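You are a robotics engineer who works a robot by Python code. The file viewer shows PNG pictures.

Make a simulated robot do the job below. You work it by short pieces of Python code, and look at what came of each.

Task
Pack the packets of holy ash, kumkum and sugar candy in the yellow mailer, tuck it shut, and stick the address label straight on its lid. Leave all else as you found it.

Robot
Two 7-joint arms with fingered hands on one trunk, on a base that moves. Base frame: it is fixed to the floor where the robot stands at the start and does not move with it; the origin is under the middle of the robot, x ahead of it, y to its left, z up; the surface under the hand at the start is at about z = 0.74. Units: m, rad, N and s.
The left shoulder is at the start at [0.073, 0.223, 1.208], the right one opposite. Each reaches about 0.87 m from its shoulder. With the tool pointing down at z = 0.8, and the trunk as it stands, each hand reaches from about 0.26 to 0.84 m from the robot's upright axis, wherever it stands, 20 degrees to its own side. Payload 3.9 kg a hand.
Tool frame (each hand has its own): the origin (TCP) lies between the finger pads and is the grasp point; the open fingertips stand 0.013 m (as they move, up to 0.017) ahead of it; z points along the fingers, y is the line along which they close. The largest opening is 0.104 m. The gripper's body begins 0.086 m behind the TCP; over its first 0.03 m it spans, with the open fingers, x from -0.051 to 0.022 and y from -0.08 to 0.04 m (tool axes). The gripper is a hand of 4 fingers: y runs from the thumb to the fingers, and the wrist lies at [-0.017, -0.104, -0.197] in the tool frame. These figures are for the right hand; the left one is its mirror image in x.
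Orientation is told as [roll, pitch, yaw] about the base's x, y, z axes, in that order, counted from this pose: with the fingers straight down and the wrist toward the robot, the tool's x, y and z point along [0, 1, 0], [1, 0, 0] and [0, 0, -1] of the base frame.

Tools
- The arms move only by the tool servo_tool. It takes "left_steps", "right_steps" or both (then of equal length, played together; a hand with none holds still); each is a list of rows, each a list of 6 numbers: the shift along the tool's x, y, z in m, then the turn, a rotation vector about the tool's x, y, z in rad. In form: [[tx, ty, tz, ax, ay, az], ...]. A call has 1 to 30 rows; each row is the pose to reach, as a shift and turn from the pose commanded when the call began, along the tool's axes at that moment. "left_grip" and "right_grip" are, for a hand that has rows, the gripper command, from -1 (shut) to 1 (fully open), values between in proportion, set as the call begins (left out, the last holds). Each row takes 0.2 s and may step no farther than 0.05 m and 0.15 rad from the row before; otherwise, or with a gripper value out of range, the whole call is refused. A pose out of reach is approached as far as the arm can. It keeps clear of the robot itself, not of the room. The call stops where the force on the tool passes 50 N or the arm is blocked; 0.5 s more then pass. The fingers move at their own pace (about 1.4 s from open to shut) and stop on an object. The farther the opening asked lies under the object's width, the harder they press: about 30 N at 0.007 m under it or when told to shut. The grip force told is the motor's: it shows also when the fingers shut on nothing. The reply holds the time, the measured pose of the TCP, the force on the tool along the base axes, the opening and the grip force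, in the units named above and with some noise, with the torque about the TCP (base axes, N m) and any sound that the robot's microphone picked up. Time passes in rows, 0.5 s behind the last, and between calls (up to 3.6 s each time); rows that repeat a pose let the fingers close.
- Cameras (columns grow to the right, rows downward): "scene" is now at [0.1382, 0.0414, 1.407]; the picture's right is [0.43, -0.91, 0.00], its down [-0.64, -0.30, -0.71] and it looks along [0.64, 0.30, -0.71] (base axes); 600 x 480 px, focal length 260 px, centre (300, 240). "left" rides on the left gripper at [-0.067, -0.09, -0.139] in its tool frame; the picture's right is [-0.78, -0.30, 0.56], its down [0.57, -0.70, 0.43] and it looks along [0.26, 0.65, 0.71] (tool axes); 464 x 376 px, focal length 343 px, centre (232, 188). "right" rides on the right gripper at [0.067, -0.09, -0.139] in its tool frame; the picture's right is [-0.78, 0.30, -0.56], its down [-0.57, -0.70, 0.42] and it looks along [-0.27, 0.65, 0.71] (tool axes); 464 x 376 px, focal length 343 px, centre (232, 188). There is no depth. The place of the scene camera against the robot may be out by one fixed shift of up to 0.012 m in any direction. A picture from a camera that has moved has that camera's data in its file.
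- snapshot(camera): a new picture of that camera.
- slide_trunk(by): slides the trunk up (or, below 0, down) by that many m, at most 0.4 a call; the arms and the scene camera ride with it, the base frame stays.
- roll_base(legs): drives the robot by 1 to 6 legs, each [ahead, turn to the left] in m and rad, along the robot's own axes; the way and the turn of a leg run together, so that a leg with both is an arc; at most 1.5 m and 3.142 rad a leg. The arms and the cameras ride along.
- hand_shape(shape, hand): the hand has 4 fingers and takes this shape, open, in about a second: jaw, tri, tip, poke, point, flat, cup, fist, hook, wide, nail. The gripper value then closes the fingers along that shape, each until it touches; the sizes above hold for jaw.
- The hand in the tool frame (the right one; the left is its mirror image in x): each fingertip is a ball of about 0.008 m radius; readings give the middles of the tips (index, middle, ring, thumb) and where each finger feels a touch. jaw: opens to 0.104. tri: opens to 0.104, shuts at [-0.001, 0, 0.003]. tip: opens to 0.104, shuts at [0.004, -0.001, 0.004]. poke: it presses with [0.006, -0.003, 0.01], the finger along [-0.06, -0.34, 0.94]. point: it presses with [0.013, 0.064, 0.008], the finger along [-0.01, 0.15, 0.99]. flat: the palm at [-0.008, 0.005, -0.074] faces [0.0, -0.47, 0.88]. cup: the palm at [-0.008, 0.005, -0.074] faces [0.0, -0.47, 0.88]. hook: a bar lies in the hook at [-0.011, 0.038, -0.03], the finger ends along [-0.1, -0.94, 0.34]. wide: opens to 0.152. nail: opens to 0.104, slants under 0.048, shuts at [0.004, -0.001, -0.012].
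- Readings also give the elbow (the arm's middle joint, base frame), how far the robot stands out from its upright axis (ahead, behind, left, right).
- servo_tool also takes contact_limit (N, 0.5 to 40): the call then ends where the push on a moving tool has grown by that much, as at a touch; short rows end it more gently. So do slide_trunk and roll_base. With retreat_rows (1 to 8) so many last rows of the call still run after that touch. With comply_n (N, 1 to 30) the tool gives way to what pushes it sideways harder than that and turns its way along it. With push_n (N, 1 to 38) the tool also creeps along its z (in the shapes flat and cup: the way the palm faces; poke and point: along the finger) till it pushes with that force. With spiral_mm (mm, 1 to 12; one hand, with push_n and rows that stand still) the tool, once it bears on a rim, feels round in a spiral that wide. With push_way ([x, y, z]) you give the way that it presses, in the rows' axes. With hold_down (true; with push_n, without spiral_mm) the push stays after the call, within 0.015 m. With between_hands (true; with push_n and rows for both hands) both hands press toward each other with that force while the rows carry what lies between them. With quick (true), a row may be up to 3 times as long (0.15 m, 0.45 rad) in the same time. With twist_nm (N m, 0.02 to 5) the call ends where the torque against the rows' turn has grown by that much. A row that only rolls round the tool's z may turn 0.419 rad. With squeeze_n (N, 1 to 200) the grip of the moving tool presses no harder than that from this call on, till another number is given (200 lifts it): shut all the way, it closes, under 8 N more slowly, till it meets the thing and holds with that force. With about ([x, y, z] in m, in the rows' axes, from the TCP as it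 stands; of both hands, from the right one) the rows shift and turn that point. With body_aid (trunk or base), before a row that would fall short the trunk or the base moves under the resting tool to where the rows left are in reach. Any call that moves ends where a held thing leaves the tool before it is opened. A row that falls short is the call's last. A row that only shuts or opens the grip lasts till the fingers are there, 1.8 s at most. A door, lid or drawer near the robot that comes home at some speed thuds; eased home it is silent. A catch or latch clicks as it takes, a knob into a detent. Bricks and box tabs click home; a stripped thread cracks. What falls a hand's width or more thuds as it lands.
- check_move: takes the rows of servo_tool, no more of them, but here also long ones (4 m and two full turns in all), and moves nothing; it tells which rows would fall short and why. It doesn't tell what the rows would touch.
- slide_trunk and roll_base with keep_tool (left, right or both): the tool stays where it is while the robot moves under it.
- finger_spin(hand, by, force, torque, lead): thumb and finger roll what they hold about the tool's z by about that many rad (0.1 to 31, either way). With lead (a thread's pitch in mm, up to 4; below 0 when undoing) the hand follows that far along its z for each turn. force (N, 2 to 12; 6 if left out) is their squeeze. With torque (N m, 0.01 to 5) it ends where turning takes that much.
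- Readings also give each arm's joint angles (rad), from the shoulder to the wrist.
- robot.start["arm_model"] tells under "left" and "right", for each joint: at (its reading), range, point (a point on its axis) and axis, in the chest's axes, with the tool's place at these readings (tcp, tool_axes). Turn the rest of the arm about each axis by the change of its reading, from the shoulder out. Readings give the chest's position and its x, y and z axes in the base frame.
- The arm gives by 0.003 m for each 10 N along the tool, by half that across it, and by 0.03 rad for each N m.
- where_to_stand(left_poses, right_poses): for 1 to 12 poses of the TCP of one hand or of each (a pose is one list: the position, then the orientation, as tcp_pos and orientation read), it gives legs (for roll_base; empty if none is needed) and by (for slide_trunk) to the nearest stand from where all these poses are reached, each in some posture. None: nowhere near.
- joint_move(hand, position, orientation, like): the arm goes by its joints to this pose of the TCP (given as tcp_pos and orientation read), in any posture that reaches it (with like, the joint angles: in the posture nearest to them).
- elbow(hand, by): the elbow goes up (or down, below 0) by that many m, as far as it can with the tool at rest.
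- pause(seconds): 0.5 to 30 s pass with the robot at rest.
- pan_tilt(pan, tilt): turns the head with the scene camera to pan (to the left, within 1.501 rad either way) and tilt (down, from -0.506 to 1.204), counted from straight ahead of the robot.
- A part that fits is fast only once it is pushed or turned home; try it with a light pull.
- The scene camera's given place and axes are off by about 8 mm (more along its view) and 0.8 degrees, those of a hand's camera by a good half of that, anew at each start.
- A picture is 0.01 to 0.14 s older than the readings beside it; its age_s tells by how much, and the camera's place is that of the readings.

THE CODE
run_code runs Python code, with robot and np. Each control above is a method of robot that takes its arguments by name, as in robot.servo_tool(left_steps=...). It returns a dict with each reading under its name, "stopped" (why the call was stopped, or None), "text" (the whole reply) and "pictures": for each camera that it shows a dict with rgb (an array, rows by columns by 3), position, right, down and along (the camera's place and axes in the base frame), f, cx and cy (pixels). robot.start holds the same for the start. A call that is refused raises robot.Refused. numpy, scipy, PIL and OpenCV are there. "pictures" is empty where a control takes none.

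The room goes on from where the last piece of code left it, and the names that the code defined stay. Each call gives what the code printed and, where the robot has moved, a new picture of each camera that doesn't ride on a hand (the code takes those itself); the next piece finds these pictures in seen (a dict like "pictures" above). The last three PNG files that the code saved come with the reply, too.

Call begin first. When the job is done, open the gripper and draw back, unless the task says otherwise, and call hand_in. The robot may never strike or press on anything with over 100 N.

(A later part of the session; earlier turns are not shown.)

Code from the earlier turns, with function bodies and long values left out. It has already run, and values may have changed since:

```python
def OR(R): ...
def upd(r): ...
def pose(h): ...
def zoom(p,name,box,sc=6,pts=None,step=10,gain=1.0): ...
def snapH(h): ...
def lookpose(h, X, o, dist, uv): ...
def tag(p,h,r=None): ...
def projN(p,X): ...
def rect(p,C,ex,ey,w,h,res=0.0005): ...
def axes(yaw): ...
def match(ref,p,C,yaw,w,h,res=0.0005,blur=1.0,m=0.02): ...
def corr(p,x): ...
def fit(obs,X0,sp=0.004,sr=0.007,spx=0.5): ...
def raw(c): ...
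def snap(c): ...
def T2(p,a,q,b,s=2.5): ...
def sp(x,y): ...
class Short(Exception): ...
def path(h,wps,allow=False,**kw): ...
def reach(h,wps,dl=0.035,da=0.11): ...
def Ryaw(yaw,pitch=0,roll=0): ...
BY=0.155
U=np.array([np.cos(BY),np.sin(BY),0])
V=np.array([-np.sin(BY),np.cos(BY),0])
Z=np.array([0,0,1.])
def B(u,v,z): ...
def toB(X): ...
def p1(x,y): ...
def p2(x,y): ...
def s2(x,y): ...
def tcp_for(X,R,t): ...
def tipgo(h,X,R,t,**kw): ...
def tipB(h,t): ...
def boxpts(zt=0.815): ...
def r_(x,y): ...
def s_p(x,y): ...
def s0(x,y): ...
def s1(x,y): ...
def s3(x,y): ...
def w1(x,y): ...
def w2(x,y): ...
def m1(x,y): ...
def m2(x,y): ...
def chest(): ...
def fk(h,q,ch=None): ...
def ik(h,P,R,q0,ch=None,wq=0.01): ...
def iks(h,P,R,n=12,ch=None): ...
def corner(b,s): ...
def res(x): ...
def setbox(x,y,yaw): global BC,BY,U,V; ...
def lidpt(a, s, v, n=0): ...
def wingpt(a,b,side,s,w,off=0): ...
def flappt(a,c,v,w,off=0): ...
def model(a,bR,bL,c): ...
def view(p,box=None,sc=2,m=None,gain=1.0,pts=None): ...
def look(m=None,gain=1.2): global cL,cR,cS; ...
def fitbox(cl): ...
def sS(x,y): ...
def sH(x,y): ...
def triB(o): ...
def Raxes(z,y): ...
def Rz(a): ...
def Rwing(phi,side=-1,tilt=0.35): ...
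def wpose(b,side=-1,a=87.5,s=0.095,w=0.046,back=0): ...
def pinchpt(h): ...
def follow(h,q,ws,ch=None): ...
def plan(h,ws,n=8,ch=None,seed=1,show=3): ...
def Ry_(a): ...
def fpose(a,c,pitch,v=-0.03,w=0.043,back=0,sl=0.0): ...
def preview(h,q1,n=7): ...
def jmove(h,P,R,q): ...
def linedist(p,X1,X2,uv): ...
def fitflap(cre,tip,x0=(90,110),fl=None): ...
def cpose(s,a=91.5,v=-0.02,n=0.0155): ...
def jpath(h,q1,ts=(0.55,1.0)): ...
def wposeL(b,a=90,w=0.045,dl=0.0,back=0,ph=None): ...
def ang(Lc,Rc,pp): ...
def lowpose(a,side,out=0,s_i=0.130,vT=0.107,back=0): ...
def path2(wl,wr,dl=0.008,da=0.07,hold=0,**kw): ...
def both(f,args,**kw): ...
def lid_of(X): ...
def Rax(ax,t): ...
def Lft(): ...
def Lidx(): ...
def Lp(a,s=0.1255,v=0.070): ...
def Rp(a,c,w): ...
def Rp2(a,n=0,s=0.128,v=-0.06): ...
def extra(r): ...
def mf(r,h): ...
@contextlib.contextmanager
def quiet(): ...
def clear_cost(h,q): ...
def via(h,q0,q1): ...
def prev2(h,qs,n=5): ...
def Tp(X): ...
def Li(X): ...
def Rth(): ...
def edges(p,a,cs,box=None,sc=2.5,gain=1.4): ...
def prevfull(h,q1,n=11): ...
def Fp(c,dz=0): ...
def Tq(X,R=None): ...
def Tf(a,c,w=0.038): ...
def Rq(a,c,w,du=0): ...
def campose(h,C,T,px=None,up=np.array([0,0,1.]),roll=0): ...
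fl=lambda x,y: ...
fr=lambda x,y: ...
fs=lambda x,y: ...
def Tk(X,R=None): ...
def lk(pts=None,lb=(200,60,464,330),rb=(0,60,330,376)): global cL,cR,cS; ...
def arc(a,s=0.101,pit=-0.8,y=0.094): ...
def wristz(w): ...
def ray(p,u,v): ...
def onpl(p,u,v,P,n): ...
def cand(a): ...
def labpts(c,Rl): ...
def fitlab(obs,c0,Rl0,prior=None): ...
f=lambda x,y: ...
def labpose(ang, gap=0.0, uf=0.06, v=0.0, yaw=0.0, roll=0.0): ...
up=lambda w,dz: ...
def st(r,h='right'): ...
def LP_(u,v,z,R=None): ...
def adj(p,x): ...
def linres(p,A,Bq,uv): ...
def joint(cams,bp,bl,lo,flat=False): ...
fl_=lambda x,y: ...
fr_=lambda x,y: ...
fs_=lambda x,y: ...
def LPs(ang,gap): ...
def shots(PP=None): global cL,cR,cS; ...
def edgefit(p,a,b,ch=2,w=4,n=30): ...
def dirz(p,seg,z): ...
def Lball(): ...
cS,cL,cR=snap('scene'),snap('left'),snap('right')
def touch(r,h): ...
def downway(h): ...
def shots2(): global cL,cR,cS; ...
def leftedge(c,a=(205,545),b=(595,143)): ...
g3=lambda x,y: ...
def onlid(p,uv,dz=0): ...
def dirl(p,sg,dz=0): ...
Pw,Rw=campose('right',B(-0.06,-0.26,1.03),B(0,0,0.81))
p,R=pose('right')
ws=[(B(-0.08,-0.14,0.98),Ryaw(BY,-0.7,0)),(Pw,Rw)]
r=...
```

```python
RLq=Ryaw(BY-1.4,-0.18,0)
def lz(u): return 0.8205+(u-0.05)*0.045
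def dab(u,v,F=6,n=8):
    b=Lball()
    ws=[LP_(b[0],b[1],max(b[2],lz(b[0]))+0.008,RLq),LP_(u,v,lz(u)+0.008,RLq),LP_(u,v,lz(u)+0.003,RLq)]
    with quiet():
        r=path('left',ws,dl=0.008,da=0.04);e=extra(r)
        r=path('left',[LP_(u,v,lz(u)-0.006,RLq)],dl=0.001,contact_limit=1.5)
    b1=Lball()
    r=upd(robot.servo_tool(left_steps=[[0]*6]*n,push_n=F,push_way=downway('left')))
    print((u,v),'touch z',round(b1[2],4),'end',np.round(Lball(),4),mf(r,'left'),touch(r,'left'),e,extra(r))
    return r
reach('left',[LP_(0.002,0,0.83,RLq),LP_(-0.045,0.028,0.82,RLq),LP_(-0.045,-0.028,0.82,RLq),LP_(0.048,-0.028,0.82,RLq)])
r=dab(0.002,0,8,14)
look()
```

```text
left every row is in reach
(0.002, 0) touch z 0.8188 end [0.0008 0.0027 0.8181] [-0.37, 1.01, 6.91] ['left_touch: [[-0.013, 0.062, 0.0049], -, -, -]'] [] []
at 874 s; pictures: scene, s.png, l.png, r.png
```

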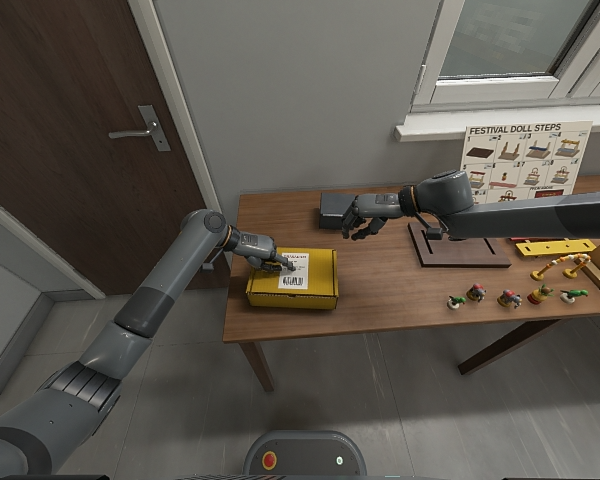

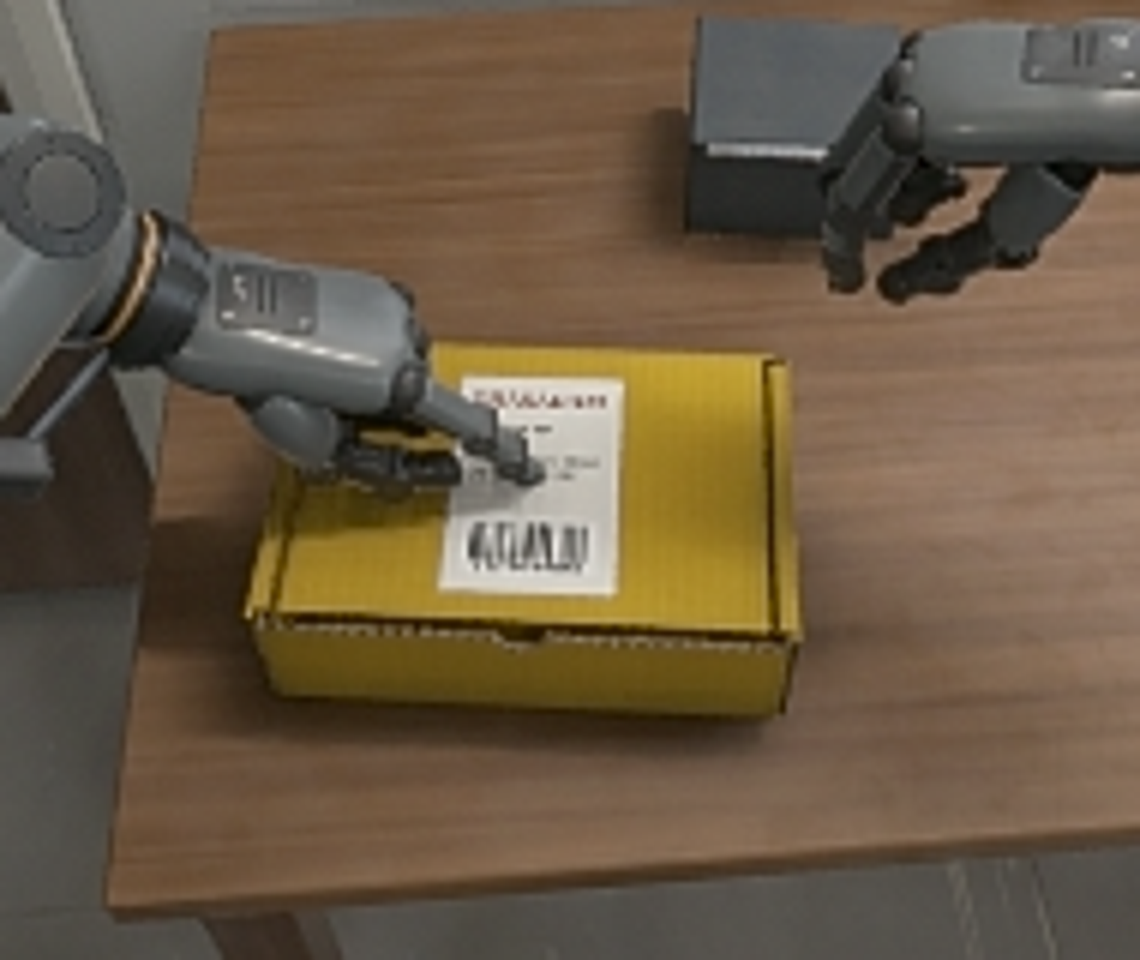

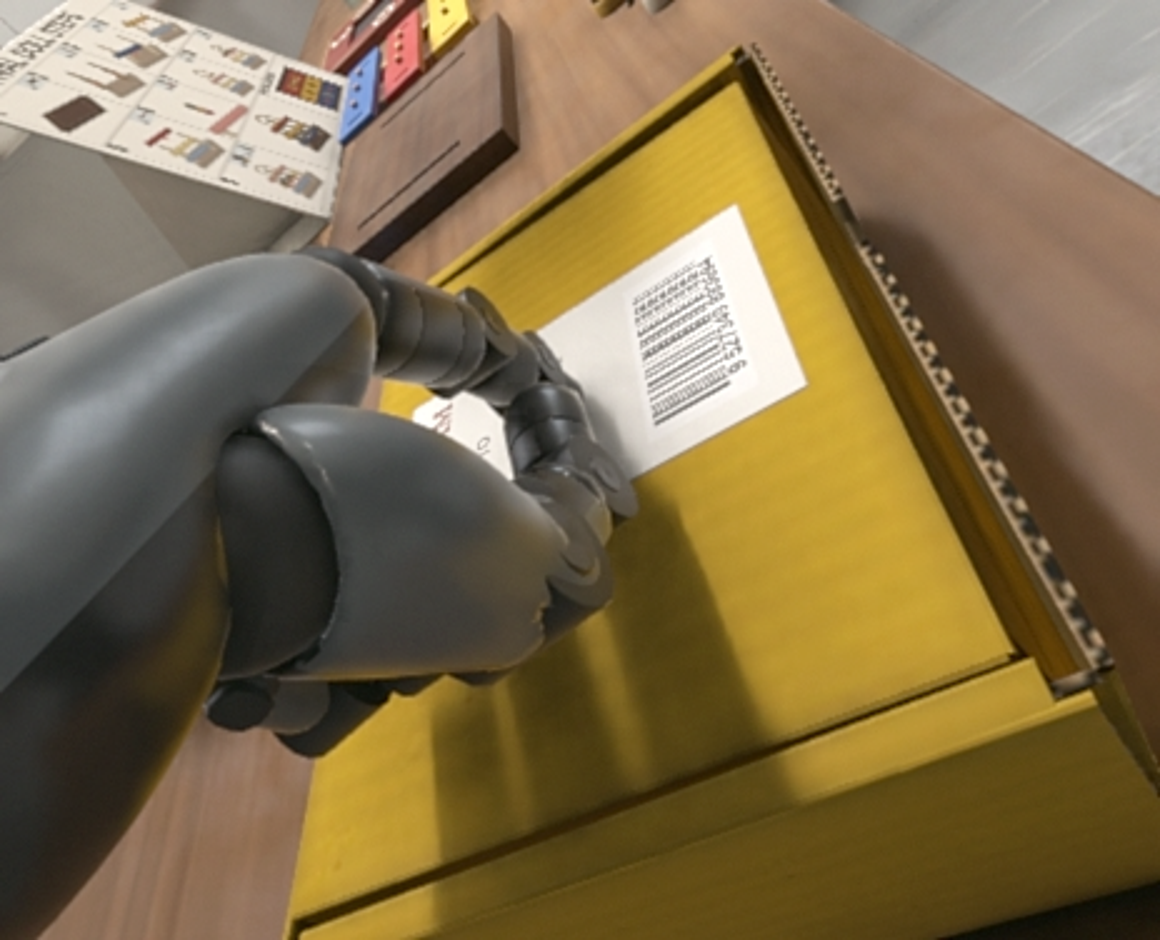

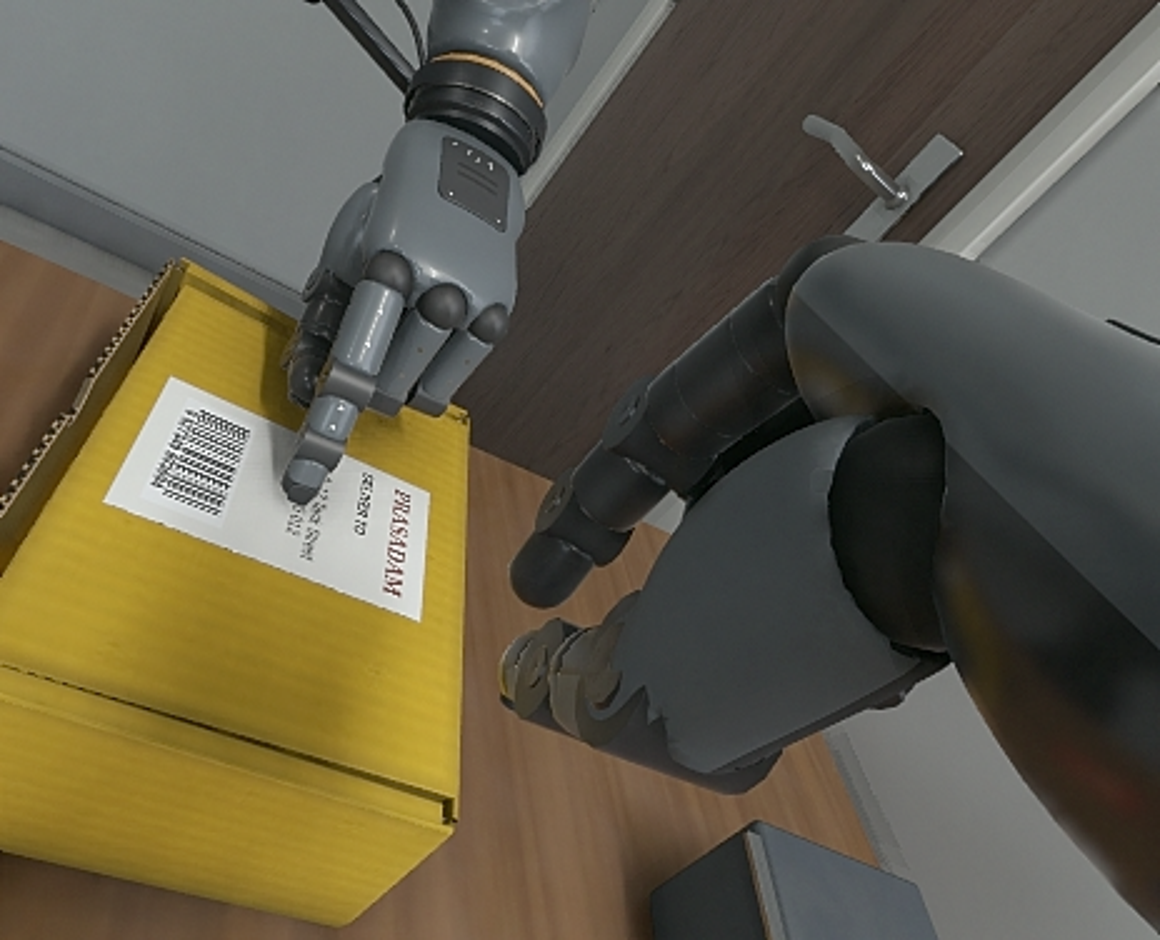

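```python
for u,v in [(-0.022,0),(-0.045,0),(-0.045,0.028),(-0.045,-0.028),(-0.014,-0.028),(0.018,-0.028),(0.048,-0.028),(0.026,0),(0.048,0.028),(0.018,0.028),(-0.014,0.028)]:
    r=dab(u,v,6,8)
    if r['stopped'] or extra(r): break
b=Lball()
with quiet(): r=path('left',[LP_(b[0],b[1],0.835,RLq),LP_(0.035,0.03,0.96,RLq)],dl=0.012,hold=3)
st(r,'left')
look()
```

```text
(-0.022, 0) touch z 0.8174 end [-0.0213  0.0042  0.8159] [0.05, 1.13, 4.79] ['left_touch: [[-0.0124, 0.0614, 0.0054], -, -, -]'] [] []
(-0.045, 0) touch z 0.8175 end [-0.0459 -0.0008  0.8144] [-0.27, 0.53, 4.83] ['left_touch: [[-0.0129, 0.0621, 0.0043], -, -, -]'] [] []
(-0.045, 0.028) touch z 0.8162 end [-0.0442  0.0317  0.8169] [-0.29, 0.77, 4.58] ['left_touch: [[-0.0127, 0.0618, 0.0052], -, -, -]'] [] []
(-0.045, -0.028) touch z 0.818 end [-0.0448 -0.028   0.8158] [-0.45, 0.84, 4.48] ['left_touch: [[-0.0131, 0.0619, 0.005], -, -, -]'] [] []
(-0.014, -0.028) touch z 0.8168 end [-0.0142 -0.0254  0.8171] [-0.32, 0.29, 5.06] ['left_touch: [[-0.0129, 0.0619, 0.0053], -, -, -]'] [] []
(0.018, -0.028) touch z 0.8193 end [ 0.0165 -0.0273  0.8166] [0.08, -0.04, 4.08] ['left_touch: [[-0.0127, 0.0622, 0.0041], -, -, -]'] [] []
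(0.048, -0.028) touch z 0.8187 end [ 0.048  -0.027   0.8187] [-0.18, 0.54, 4.37] ['left_touch: [[-0.0127, 0.062, 0.0049], -, -, -]'] [] []
(0.026, 0) touch z 0.8192 end [0.0241 0.0023 0.818 ] [-0.36, 0.97, 4.44] ['left_touch: [[-0.0138, 0.062, 0.0053], -, -, -]'] [] []
(0.048, 0.028) touch z 0.8192 end [0.0486 0.0283 0.8177] [0.06, 0.21, 4.56] ['left_touch: [[-0.0128, 0.0619, 0.0049], -, -, -]'] [] []
(0.018, 0.028) touch z 0.8185 end [0.0189 0.0298 0.8177] [-0.08, 0.96, 4.62] ['left_touch: [[-0.013, 0.0619, 0.0046], -, -, -]'] [] []
(-0.014, 0.028) touch z 0.8174 end [-0.014   0.0284  0.8165] [-0.01, 0.8, 4.72] ['left_touch: [[-0.013, 0.0619, 0.0049], -, -, -]'] [] []
left [0.0365 0.0927 0.9442] [-0.    -0.171 -1.371] F [-0.08, 0.03, 0.15] w 0.0 0.0 None []
at 931 s; pictures: scene, s.png, l.png, r.png
```

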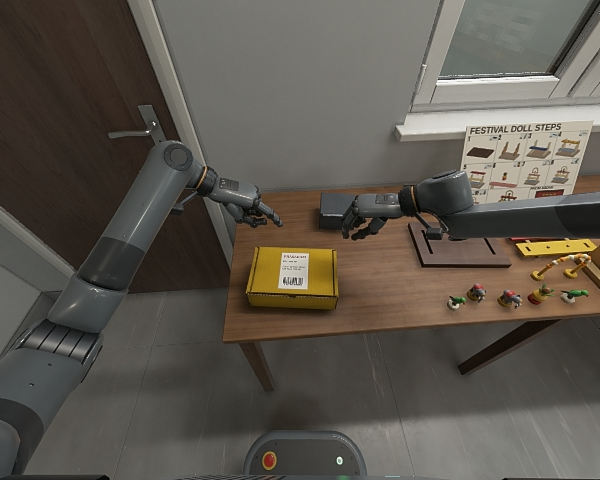

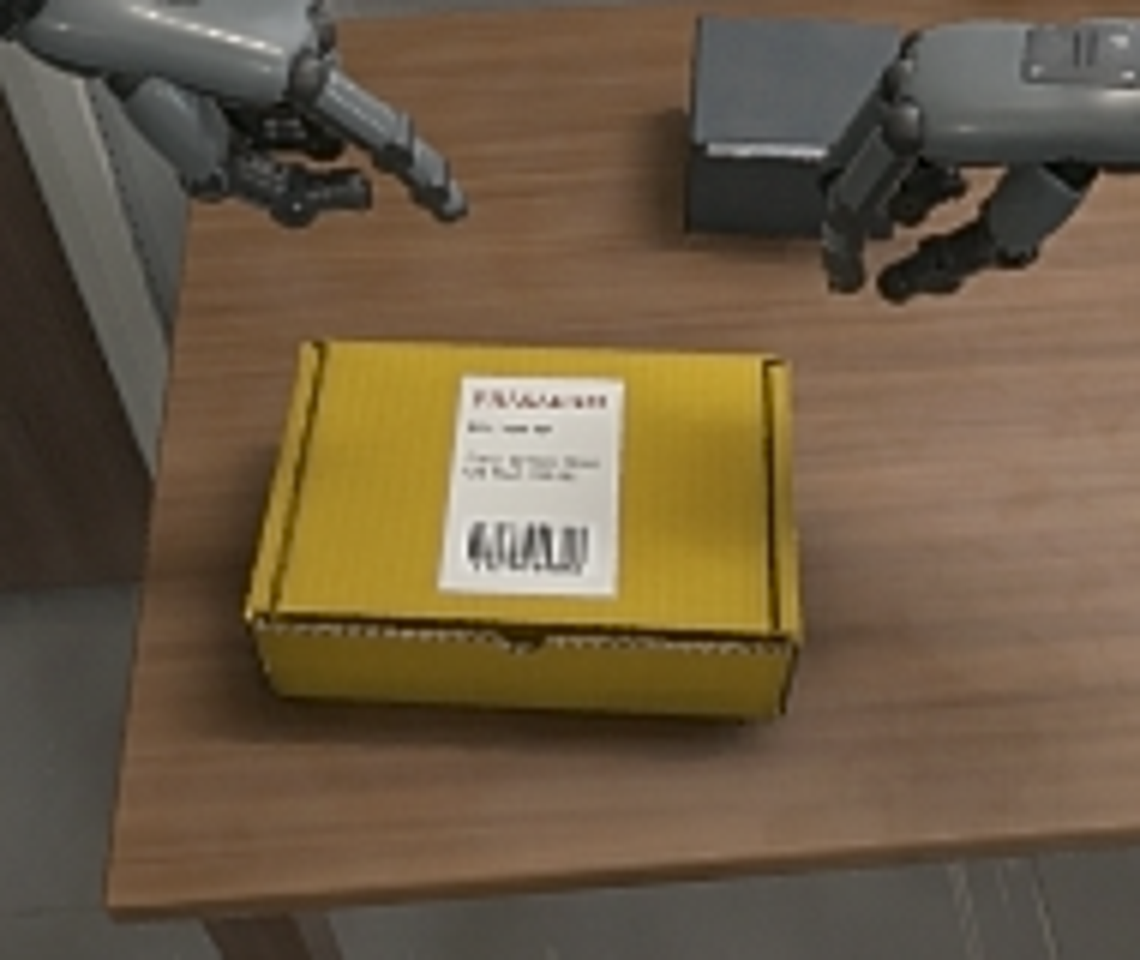

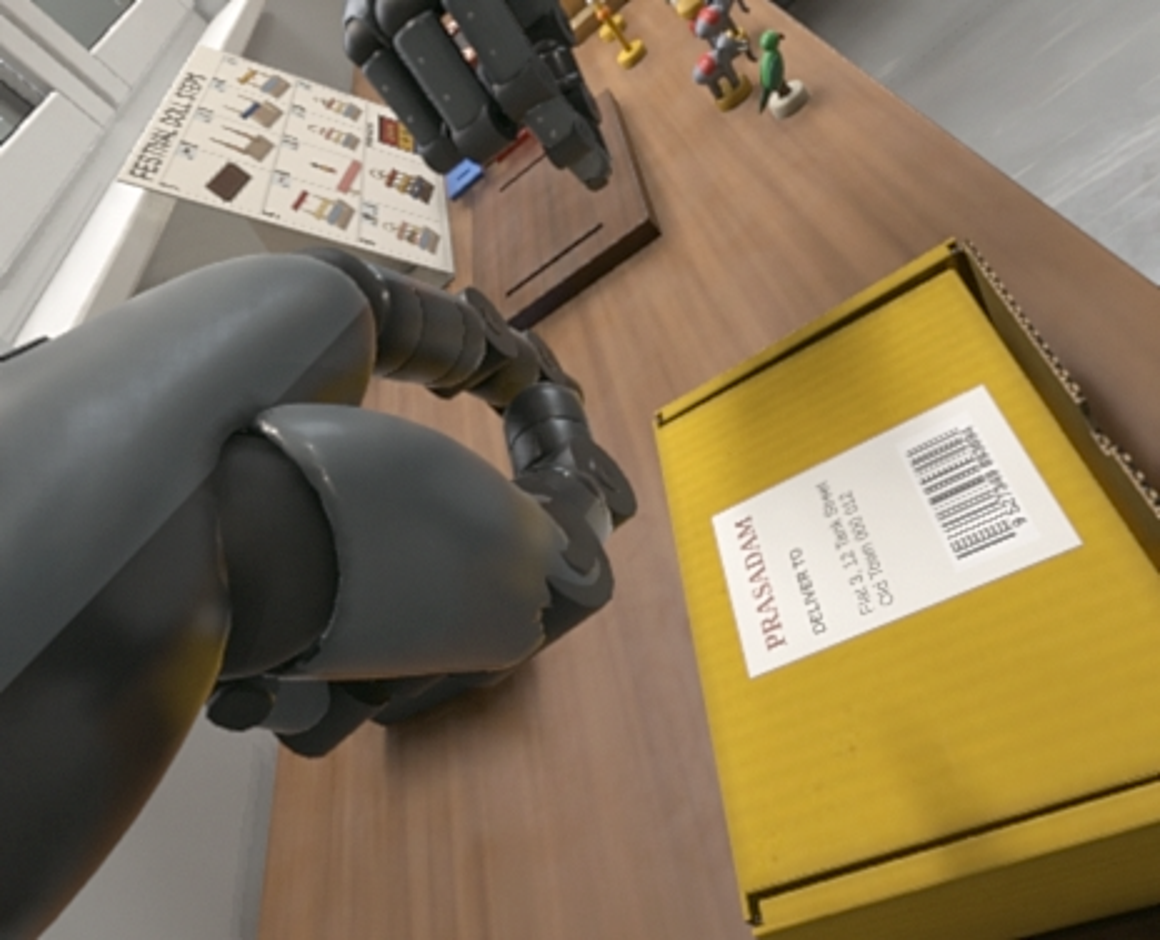

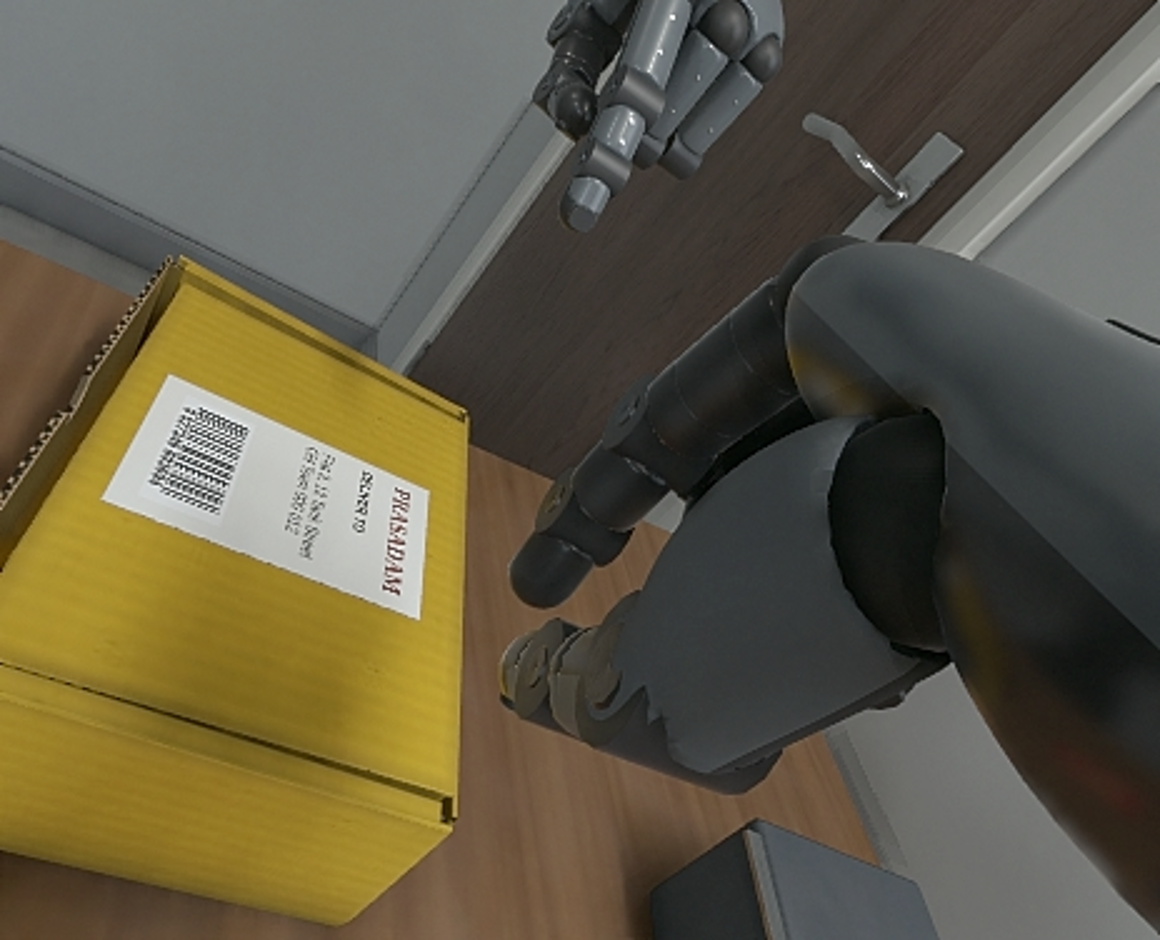

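```python
cA=snap('right')
with quiet():
    r=path('left',[LP_(0.002,-0.002,0.84,RLq),LP_(0.002,-0.002,lz(0)+0.003,RLq)],dl=0.015)
    r=path('left',[LP_(0.002,-0.002,lz(0)-0.006,RLq)],dl=0.0007,contact_limit=1.2)
r=upd(robot.servo_tool(left_steps=[[0]*6]*5,push_n=2,push_way=downway('left')));print(Lball(),mf(r,'left'))
Rl_=pose('left')[1];d=Rl_.T@V
for k in range(2):
    rows=[list(d*0.0005*(i+1))+[0,0,0] for i in range(6)];rows+=[rows[-1]]*3
    r=upd(robot.servo_tool(left_steps=rows,push_n=2,push_way=downway('left')));print(Lball(),mf(r,'left'),touch(r,'left'),extra(r))
b=Lball()
with quiet(): r=path('left',[LP_(b[0],b[1],0.835,RLq),LP_(0.035,0.03,0.96,RLq)],dl=0.012,hold=3)
cB=snap('right')
import cv2
def shift(a,b,x,y,w=9):
    A=cv2.cvtColor(a['rgb'],cv2.COLOR_RGB2GRAY);Bm=cv2.cvtColor(b['rgb'],cv2.COLOR_RGB2GRAY)
    p1,s_,e=cv2.calcOpticalFlowPyrLK(A,Bm,np.array([[[x,y]]],np.float32),None,winSize=(2*w+1,2*w+1),maxLevel=2);return np.round(p1[0,0]-[x,y],2)
for n_,(x_,y_) in dict(lab_nl=(168,375),lab_nr=(102,500),lab_fr=(420,619),lab_fl=(429,490),box_fr=(452,815),box_fl=(466,415),box_nl=(178,260),disp=(750,822)).items(): print(n_,shift(cA,cB,x_/2.5,y_/2.5))
view(cB,(0,80,220,376),4,None,1.2).save('r.png')
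```

```text
[0.0036 0.     0.8186] [-0.04, 0.5, 2.11]
[0.0032 0.0033 0.8187] [0.22, -0.68, 1.86] ['left_touch: [[-0.0131, 0.0625, 0.0055], -, -, -]'] []
[0.0041 0.0048 0.8194] [-0.02, -0.48, 1.94] ['left_touch: [[-0.0125, 0.0605, 0.0066], -, -, -]'] []
lab_nl [0.05 0.02]
lab_nr [ 0.08 -0.02]
lab_fr [0.02 0.01]
lab_fl [0.03 0.01]
box_fr [ 0.02 -0.03]
box_fl [0.01 0.  ]
box_nl [0.02 0.02]
disp [-0.01  0.01]
at 944 s; pictures: scene, r.png
```

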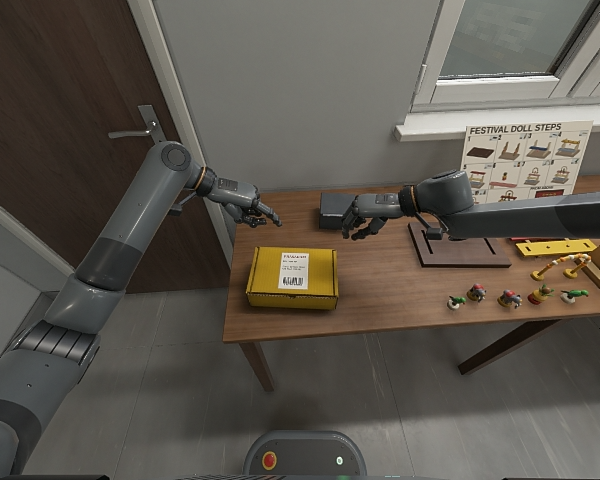

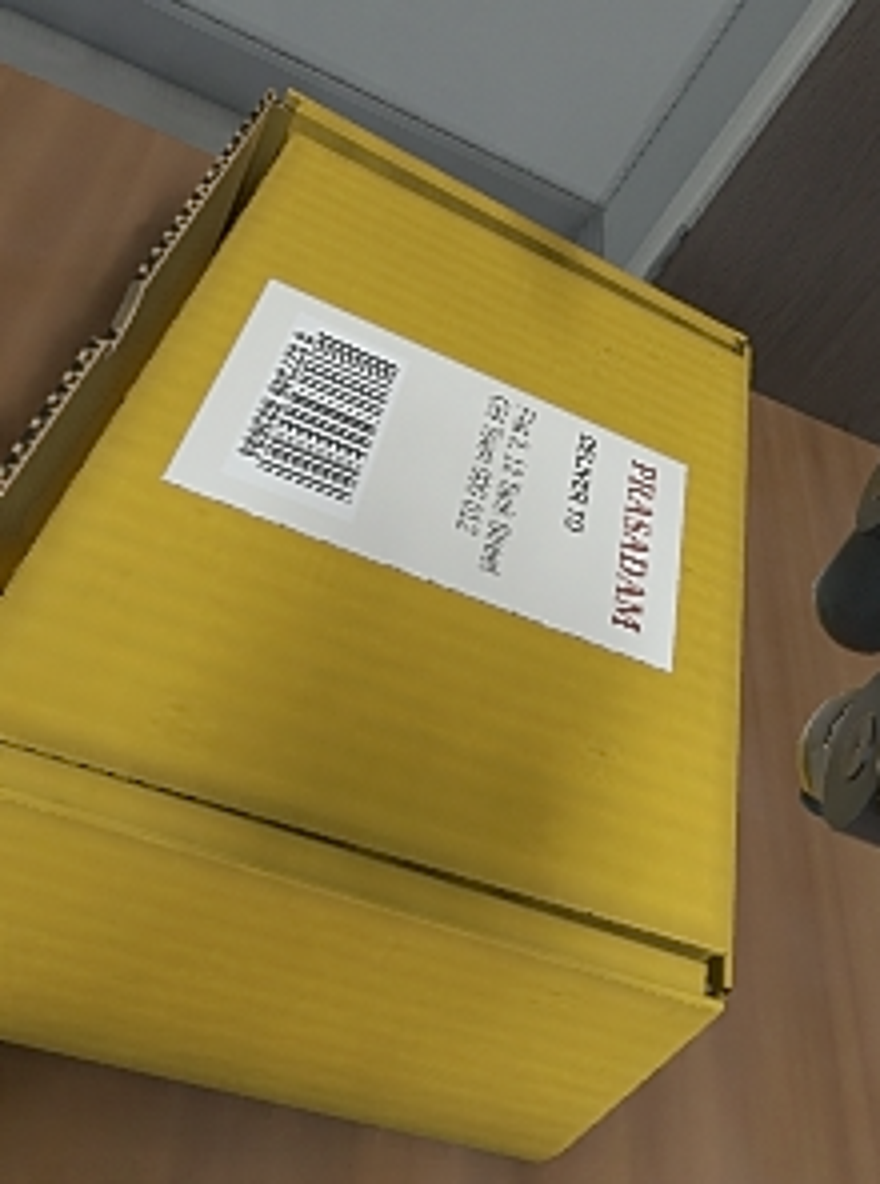

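```python
def cmp_():
    cB=snap('right')
    print({n_:list(shift(cA,cB,x_/2.5,y_/2.5)) for n_,(x_,y_) in dict(lab_nl=(168,375),lab_nr=(102,500),lab_fr=(420,619),box_fr=(452,815),box_nl=(178,260)).items()}.__repr__().replace('np.float64',''))
    return cB
with quiet():
    r=path('left',[LP_(0.002,-0.004,0.84,RLq),LP_(0.002,-0.004,lz(0)+0.003,RLq)],dl=0.015)
    r=path('left',[LP_(0.002,-0.004,lz(0)-0.006,RLq)],dl=0.001,contact_limit=1.5)
r=upd(robot.servo_tool(left_steps=[[0]*6]*18,push_n=12,push_way=downway('left')));print(Lball(),mf(r,'left'),extra(r))
r=upd(robot.servo_tool(left_steps=[[0]*6]*8,push_n=6,push_way=downway('left')));print(Lball(),mf(r,'left'),extra(r))
def stroke(du,dv,F=6,step=0.002):
    d=pose('left')[1].T@(U*du+V*dv+Z*du*0.045);n=min(28,int(np.ceil(np.linalg.norm(d)/step)))
    rows=[list(d*(i+1)/n)+[0,0,0] for i in range(n)];rows+=[rows[-1]]*2
    r=upd(robot.servo_tool(left_steps=rows,push_n=F,push_way=downway('left')));print(np.round(Lball(),4),mf(r,'left'),touch(r,'left'),extra(r),r['stopped']);return r
r=stroke(0,0.008,6,0.001);cB=cmp_()
view(cB,(0,80,220,376),4,None,1.2).save('r.png')
```

```text
[ 0.0034 -0.0015  0.8181] [-0.55, 1.18, 10.64] []
[ 0.0024 -0.003   0.818 ] [-0.14, -1.65, 7.8] []
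[0.0023 0.0033 0.8177] [0.32, -2.95, 5.75] ['left_touch: [[-0.0136, 0.0632, 0.0051], -, -, -]'] [] None
{'lab_nl': [(0.48), (0.46)], 'lab_nr': [(0.76), (0.3)], 'lab_fr': [(0.38), (0.2)], 'box_fr': [(0.41), (-0.1)], 'box_nl': [(0.39), (0.37)]}
at 957 s; pictures: scene, r.png
```

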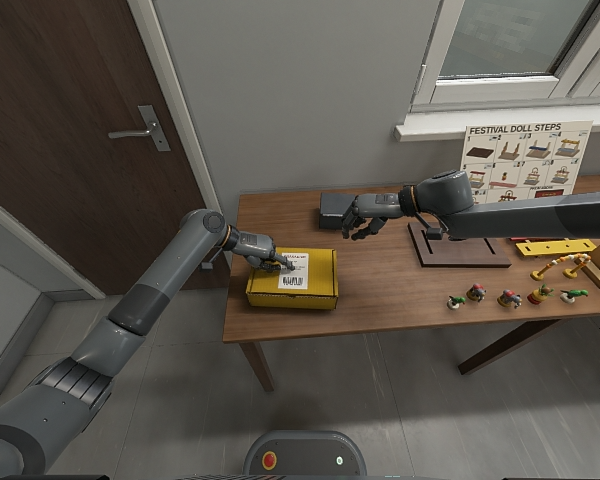

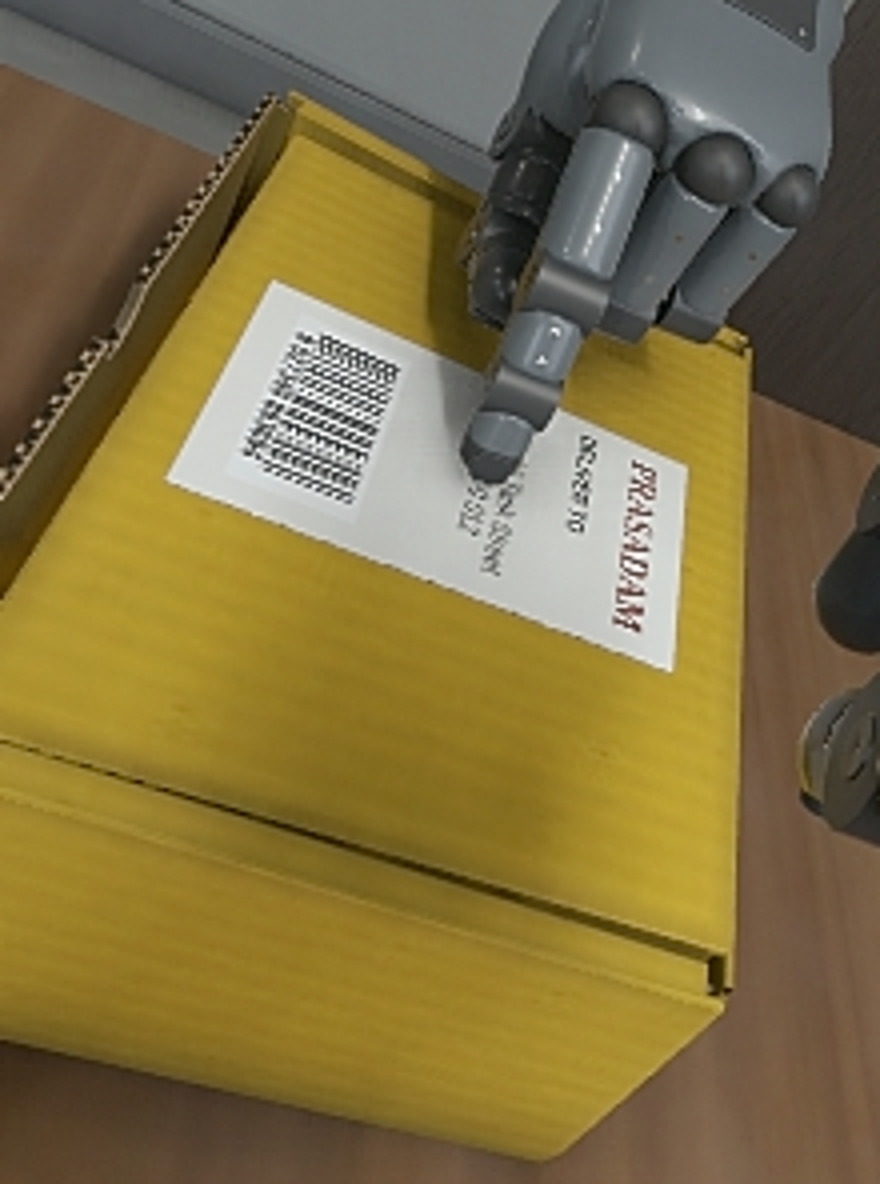

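```python
r=upd(robot.servo_tool(left_steps=[[0]*6]*6,push_n=3.5,push_way=downway('left')));print(Lball(),mf(r,'left'))
def to(u,v):
    b=Lball();r=stroke(u-b[0],v-b[1],3.5,0.004);c_=snap('right')
    s1,s2=shift(cA,c_,420/2.5,619/2.5),shift(cA,c_,452/2.5,815/2.5);print('   label',s1,'box',s2)
    return np.abs(s1-s2).max()<1.5 and np.abs(s2).max()<6 and not r['stopped'] and not extra(r)
for u,v in [(-0.046,0),(-0.046,-0.028),(0.049,-0.028),(0.049,0.028),(-0.046,0.028),(-0.046,0.0),(0.049,0.0)]:
    if not to(u,v): print('halt');break
b=Lball()
with quiet(): r=path('left',[LP_(b[0],b[1],0.835,RLq),LP_(0.035,0.03,0.96,RLq)],dl=0.012,hold=3)
cB=cmp_();look()
```

```text
[0.003  0.0084 0.8184] [0.1, -1.72, 5.43]
[-0.0462 -0.0011  0.8156] [1.16, 0.28, 3.64] ['left_touch: [[-0.0129, 0.0616, 0.0059], -, -, -]'] [] None
   label [0.28 0.11] box [ 0.17 -0.01]
[-0.0462 -0.0289  0.8156] [0.11, 0.58, 2.6] ['left_touch: [[-0.0131, 0.0609, 0.0056], -, -, -]'] [] None
   label [0.26 0.4 ] box [0.14 0.17]
[ 0.0471 -0.0279  0.8188] [-1.4, 0.19, 2.8] ['left_touch: [[-0.0127, 0.0617, 0.0061], -, -, -]'] [] None
   label [-26.39 -10.38] box [0.28 0.37]
halt
{'lab_nl': [(0.27), (0.43)], 'lab_nr': [(0.54), (-0.0)], 'lab_fr': [(0.04), (-0.23)], 'box_fr': [(0.05), (-0.06)], 'box_nl': [(0.05), (-0.0)]}
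at 973 s; pictures: scene, s.png, l.png, r.png
```

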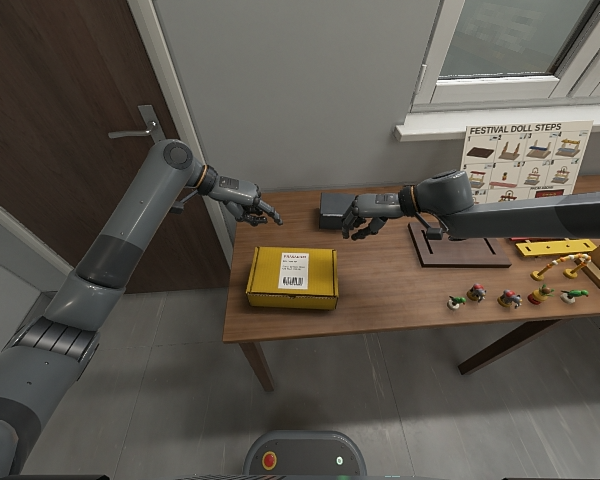

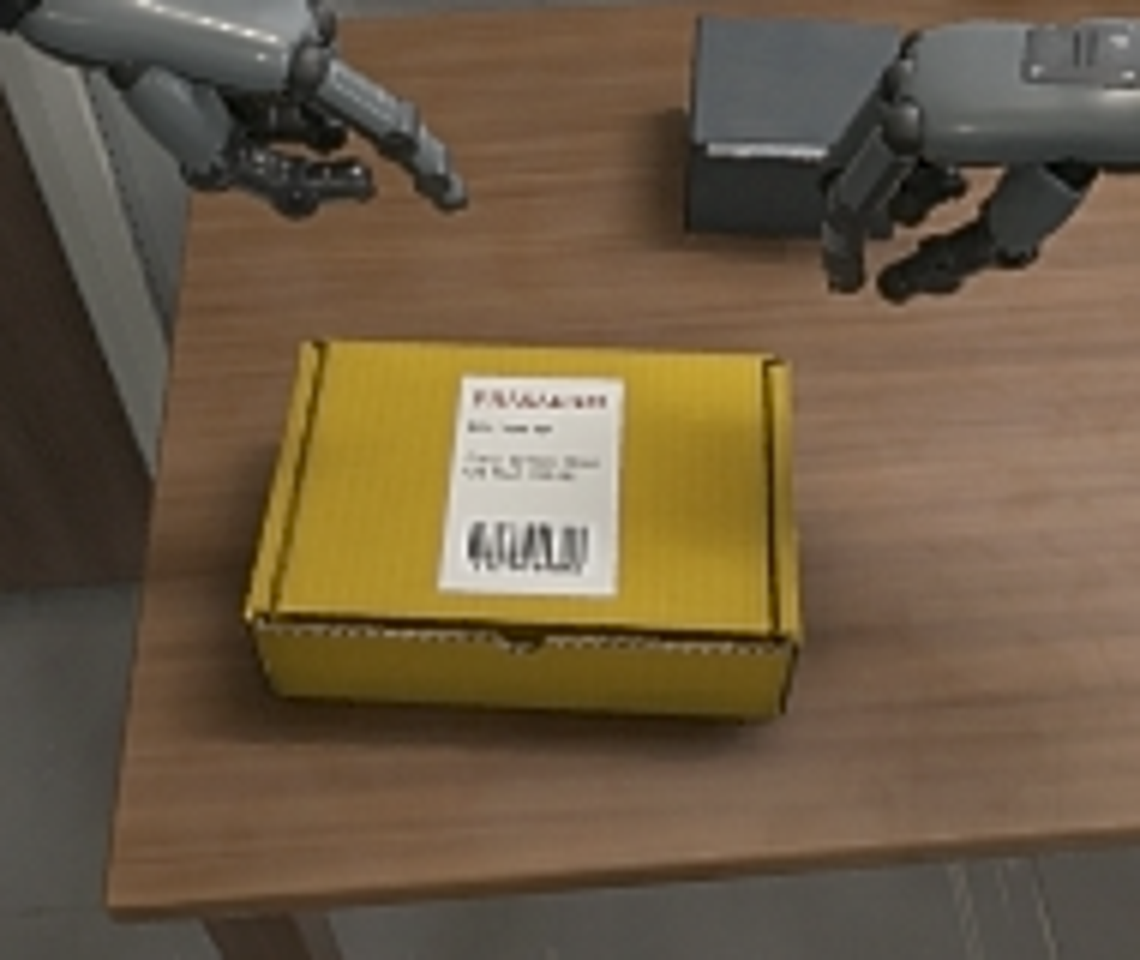

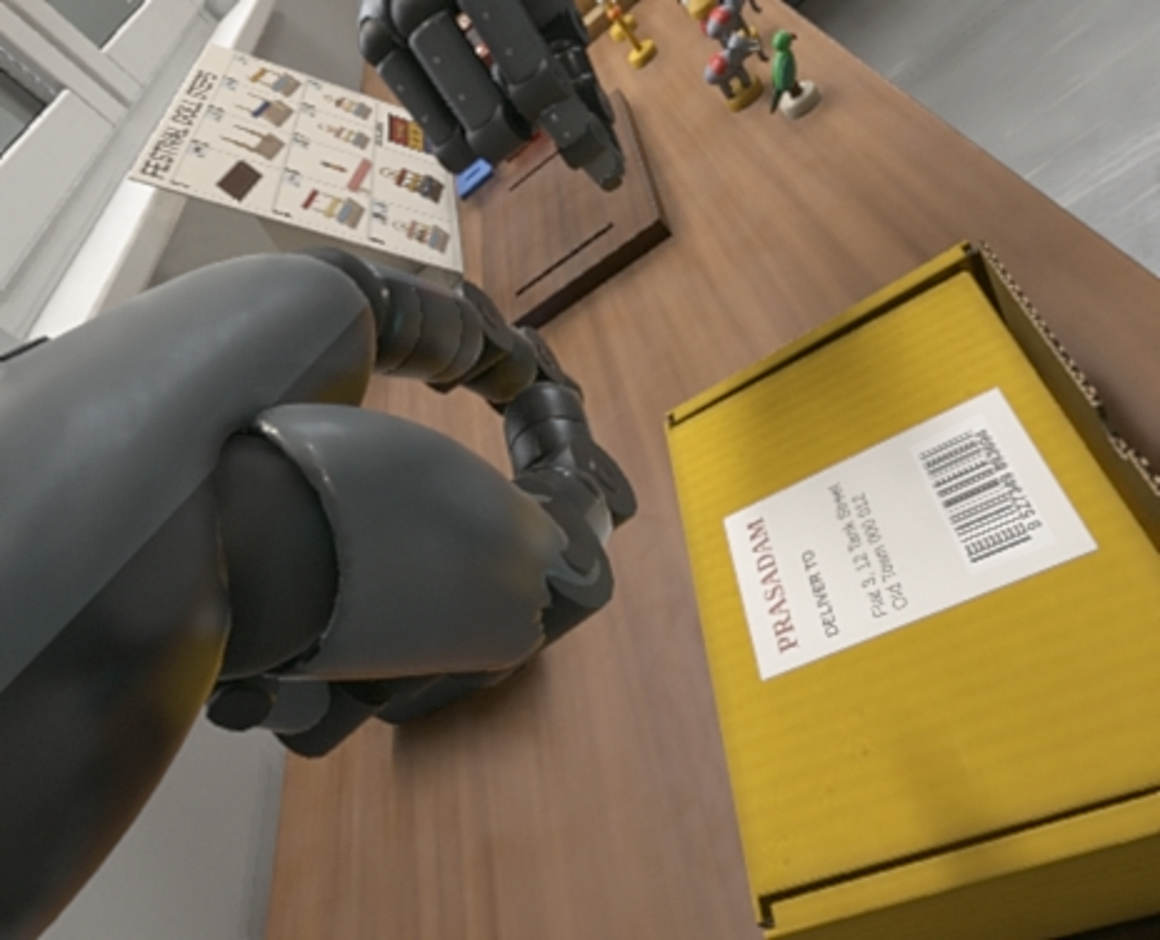

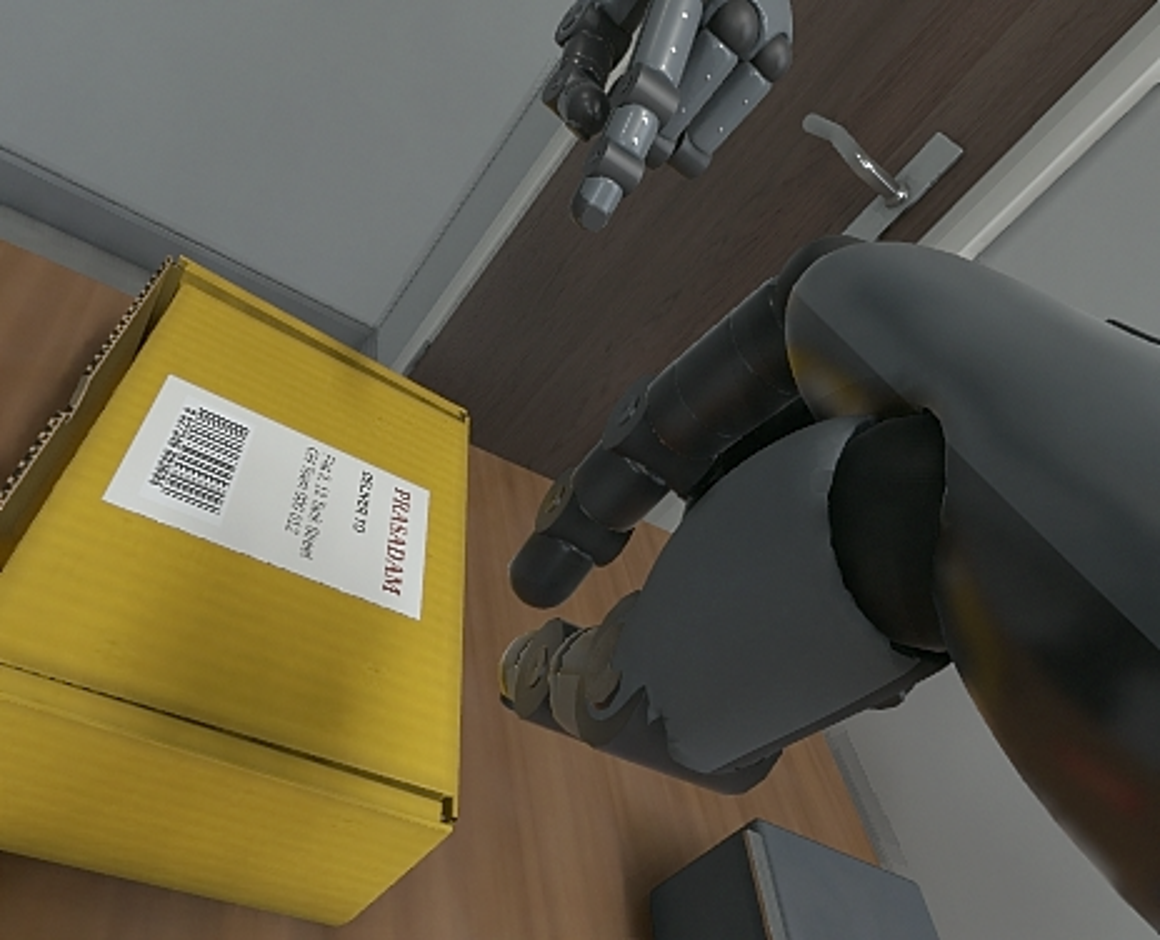

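```python
with quiet():
    r=path('left',[LP_(0.049,-0.026,0.84,RLq),LP_(0.049,-0.026,lz(0.049)+0.003,RLq)],dl=0.015)
    r=path('left',[LP_(0.049,-0.026,lz(0.049)-0.006,RLq)],dl=0.001,contact_limit=1.5)
r=upd(robot.servo_tool(left_steps=[[0]*6]*4,push_n=3.5,push_way=downway('left')))
def to(u,v):
    b=Lball();r=stroke(u-b[0],v-b[1],3.5,0.004);c_=snap('right')
    s1,s2=shift(cA,c_,102/2.5,500/2.5,5),shift(cA,c_,452/2.5,815/2.5);print('   label',s1,'box',s2)
    return np.abs(s1-s2).max()<2 and np.abs(s2).max()<6 and not r['stopped'] and not extra(r)
for u,v in [(0.049,0.028),(-0.046,0.028),(-0.046,0.003),(0.049,0.0)]:
    if not to(u,v): print('halt');break
b=Lball()
with quiet(): r=path('left',[LP_(b[0],b[1],0.835,RLq),LP_(0.0,0.04,1.0,RLq)],dl=0.012,hold=3)
cB=cmp_();cS,cL,cR=snap('scene'),snap('left'),snap('right')
view(cL,(200,100,464,376),4,None,1.1).save('l.png')
```

```text
[0.0464 0.0293 0.8195] [-0.25, -0.82, 4.03] ['left_touch: [[-0.0134, 0.0606, 0.0062], -, -, -]'] [] None
   label [1.12 0.21] box [0.27 0.17]
[-0.0458  0.0301  0.8159] [0.91, 0.25, 3.72] ['left_touch: [[-0.0119, 0.0611, 0.0061], -, -, -]'] [] None
   label [-0.29  0.5 ] box [0.27 0.15]
[-0.0466  0.0015  0.816 ] [0.06, 2.28, 3.31] ['left_touch: [[-0.0127, 0.0625, 0.0061], -, -, -]'] [] None
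   label [0.4  0.58] box [0.17 0.3 ]
[0.0501 0.0014 0.8181] [-1.37, 0.44, 3.59] ['left_touch: [[-0.0134, 0.0614, 0.0059], -, -, -]'] [] None
   label [0.87 0.59] box [0.37 0.49]
{'lab_nl': [(0.07), (-0.26)], 'lab_nr': [(-0.09), (0.06)], 'lab_fr': [(0.26), (0.1)], 'box_fr': [(0.14), (-0.07)], 'box_nl': [(-0.33), (-0.24)]}
at 998 s; pictures: scene, l.png
```

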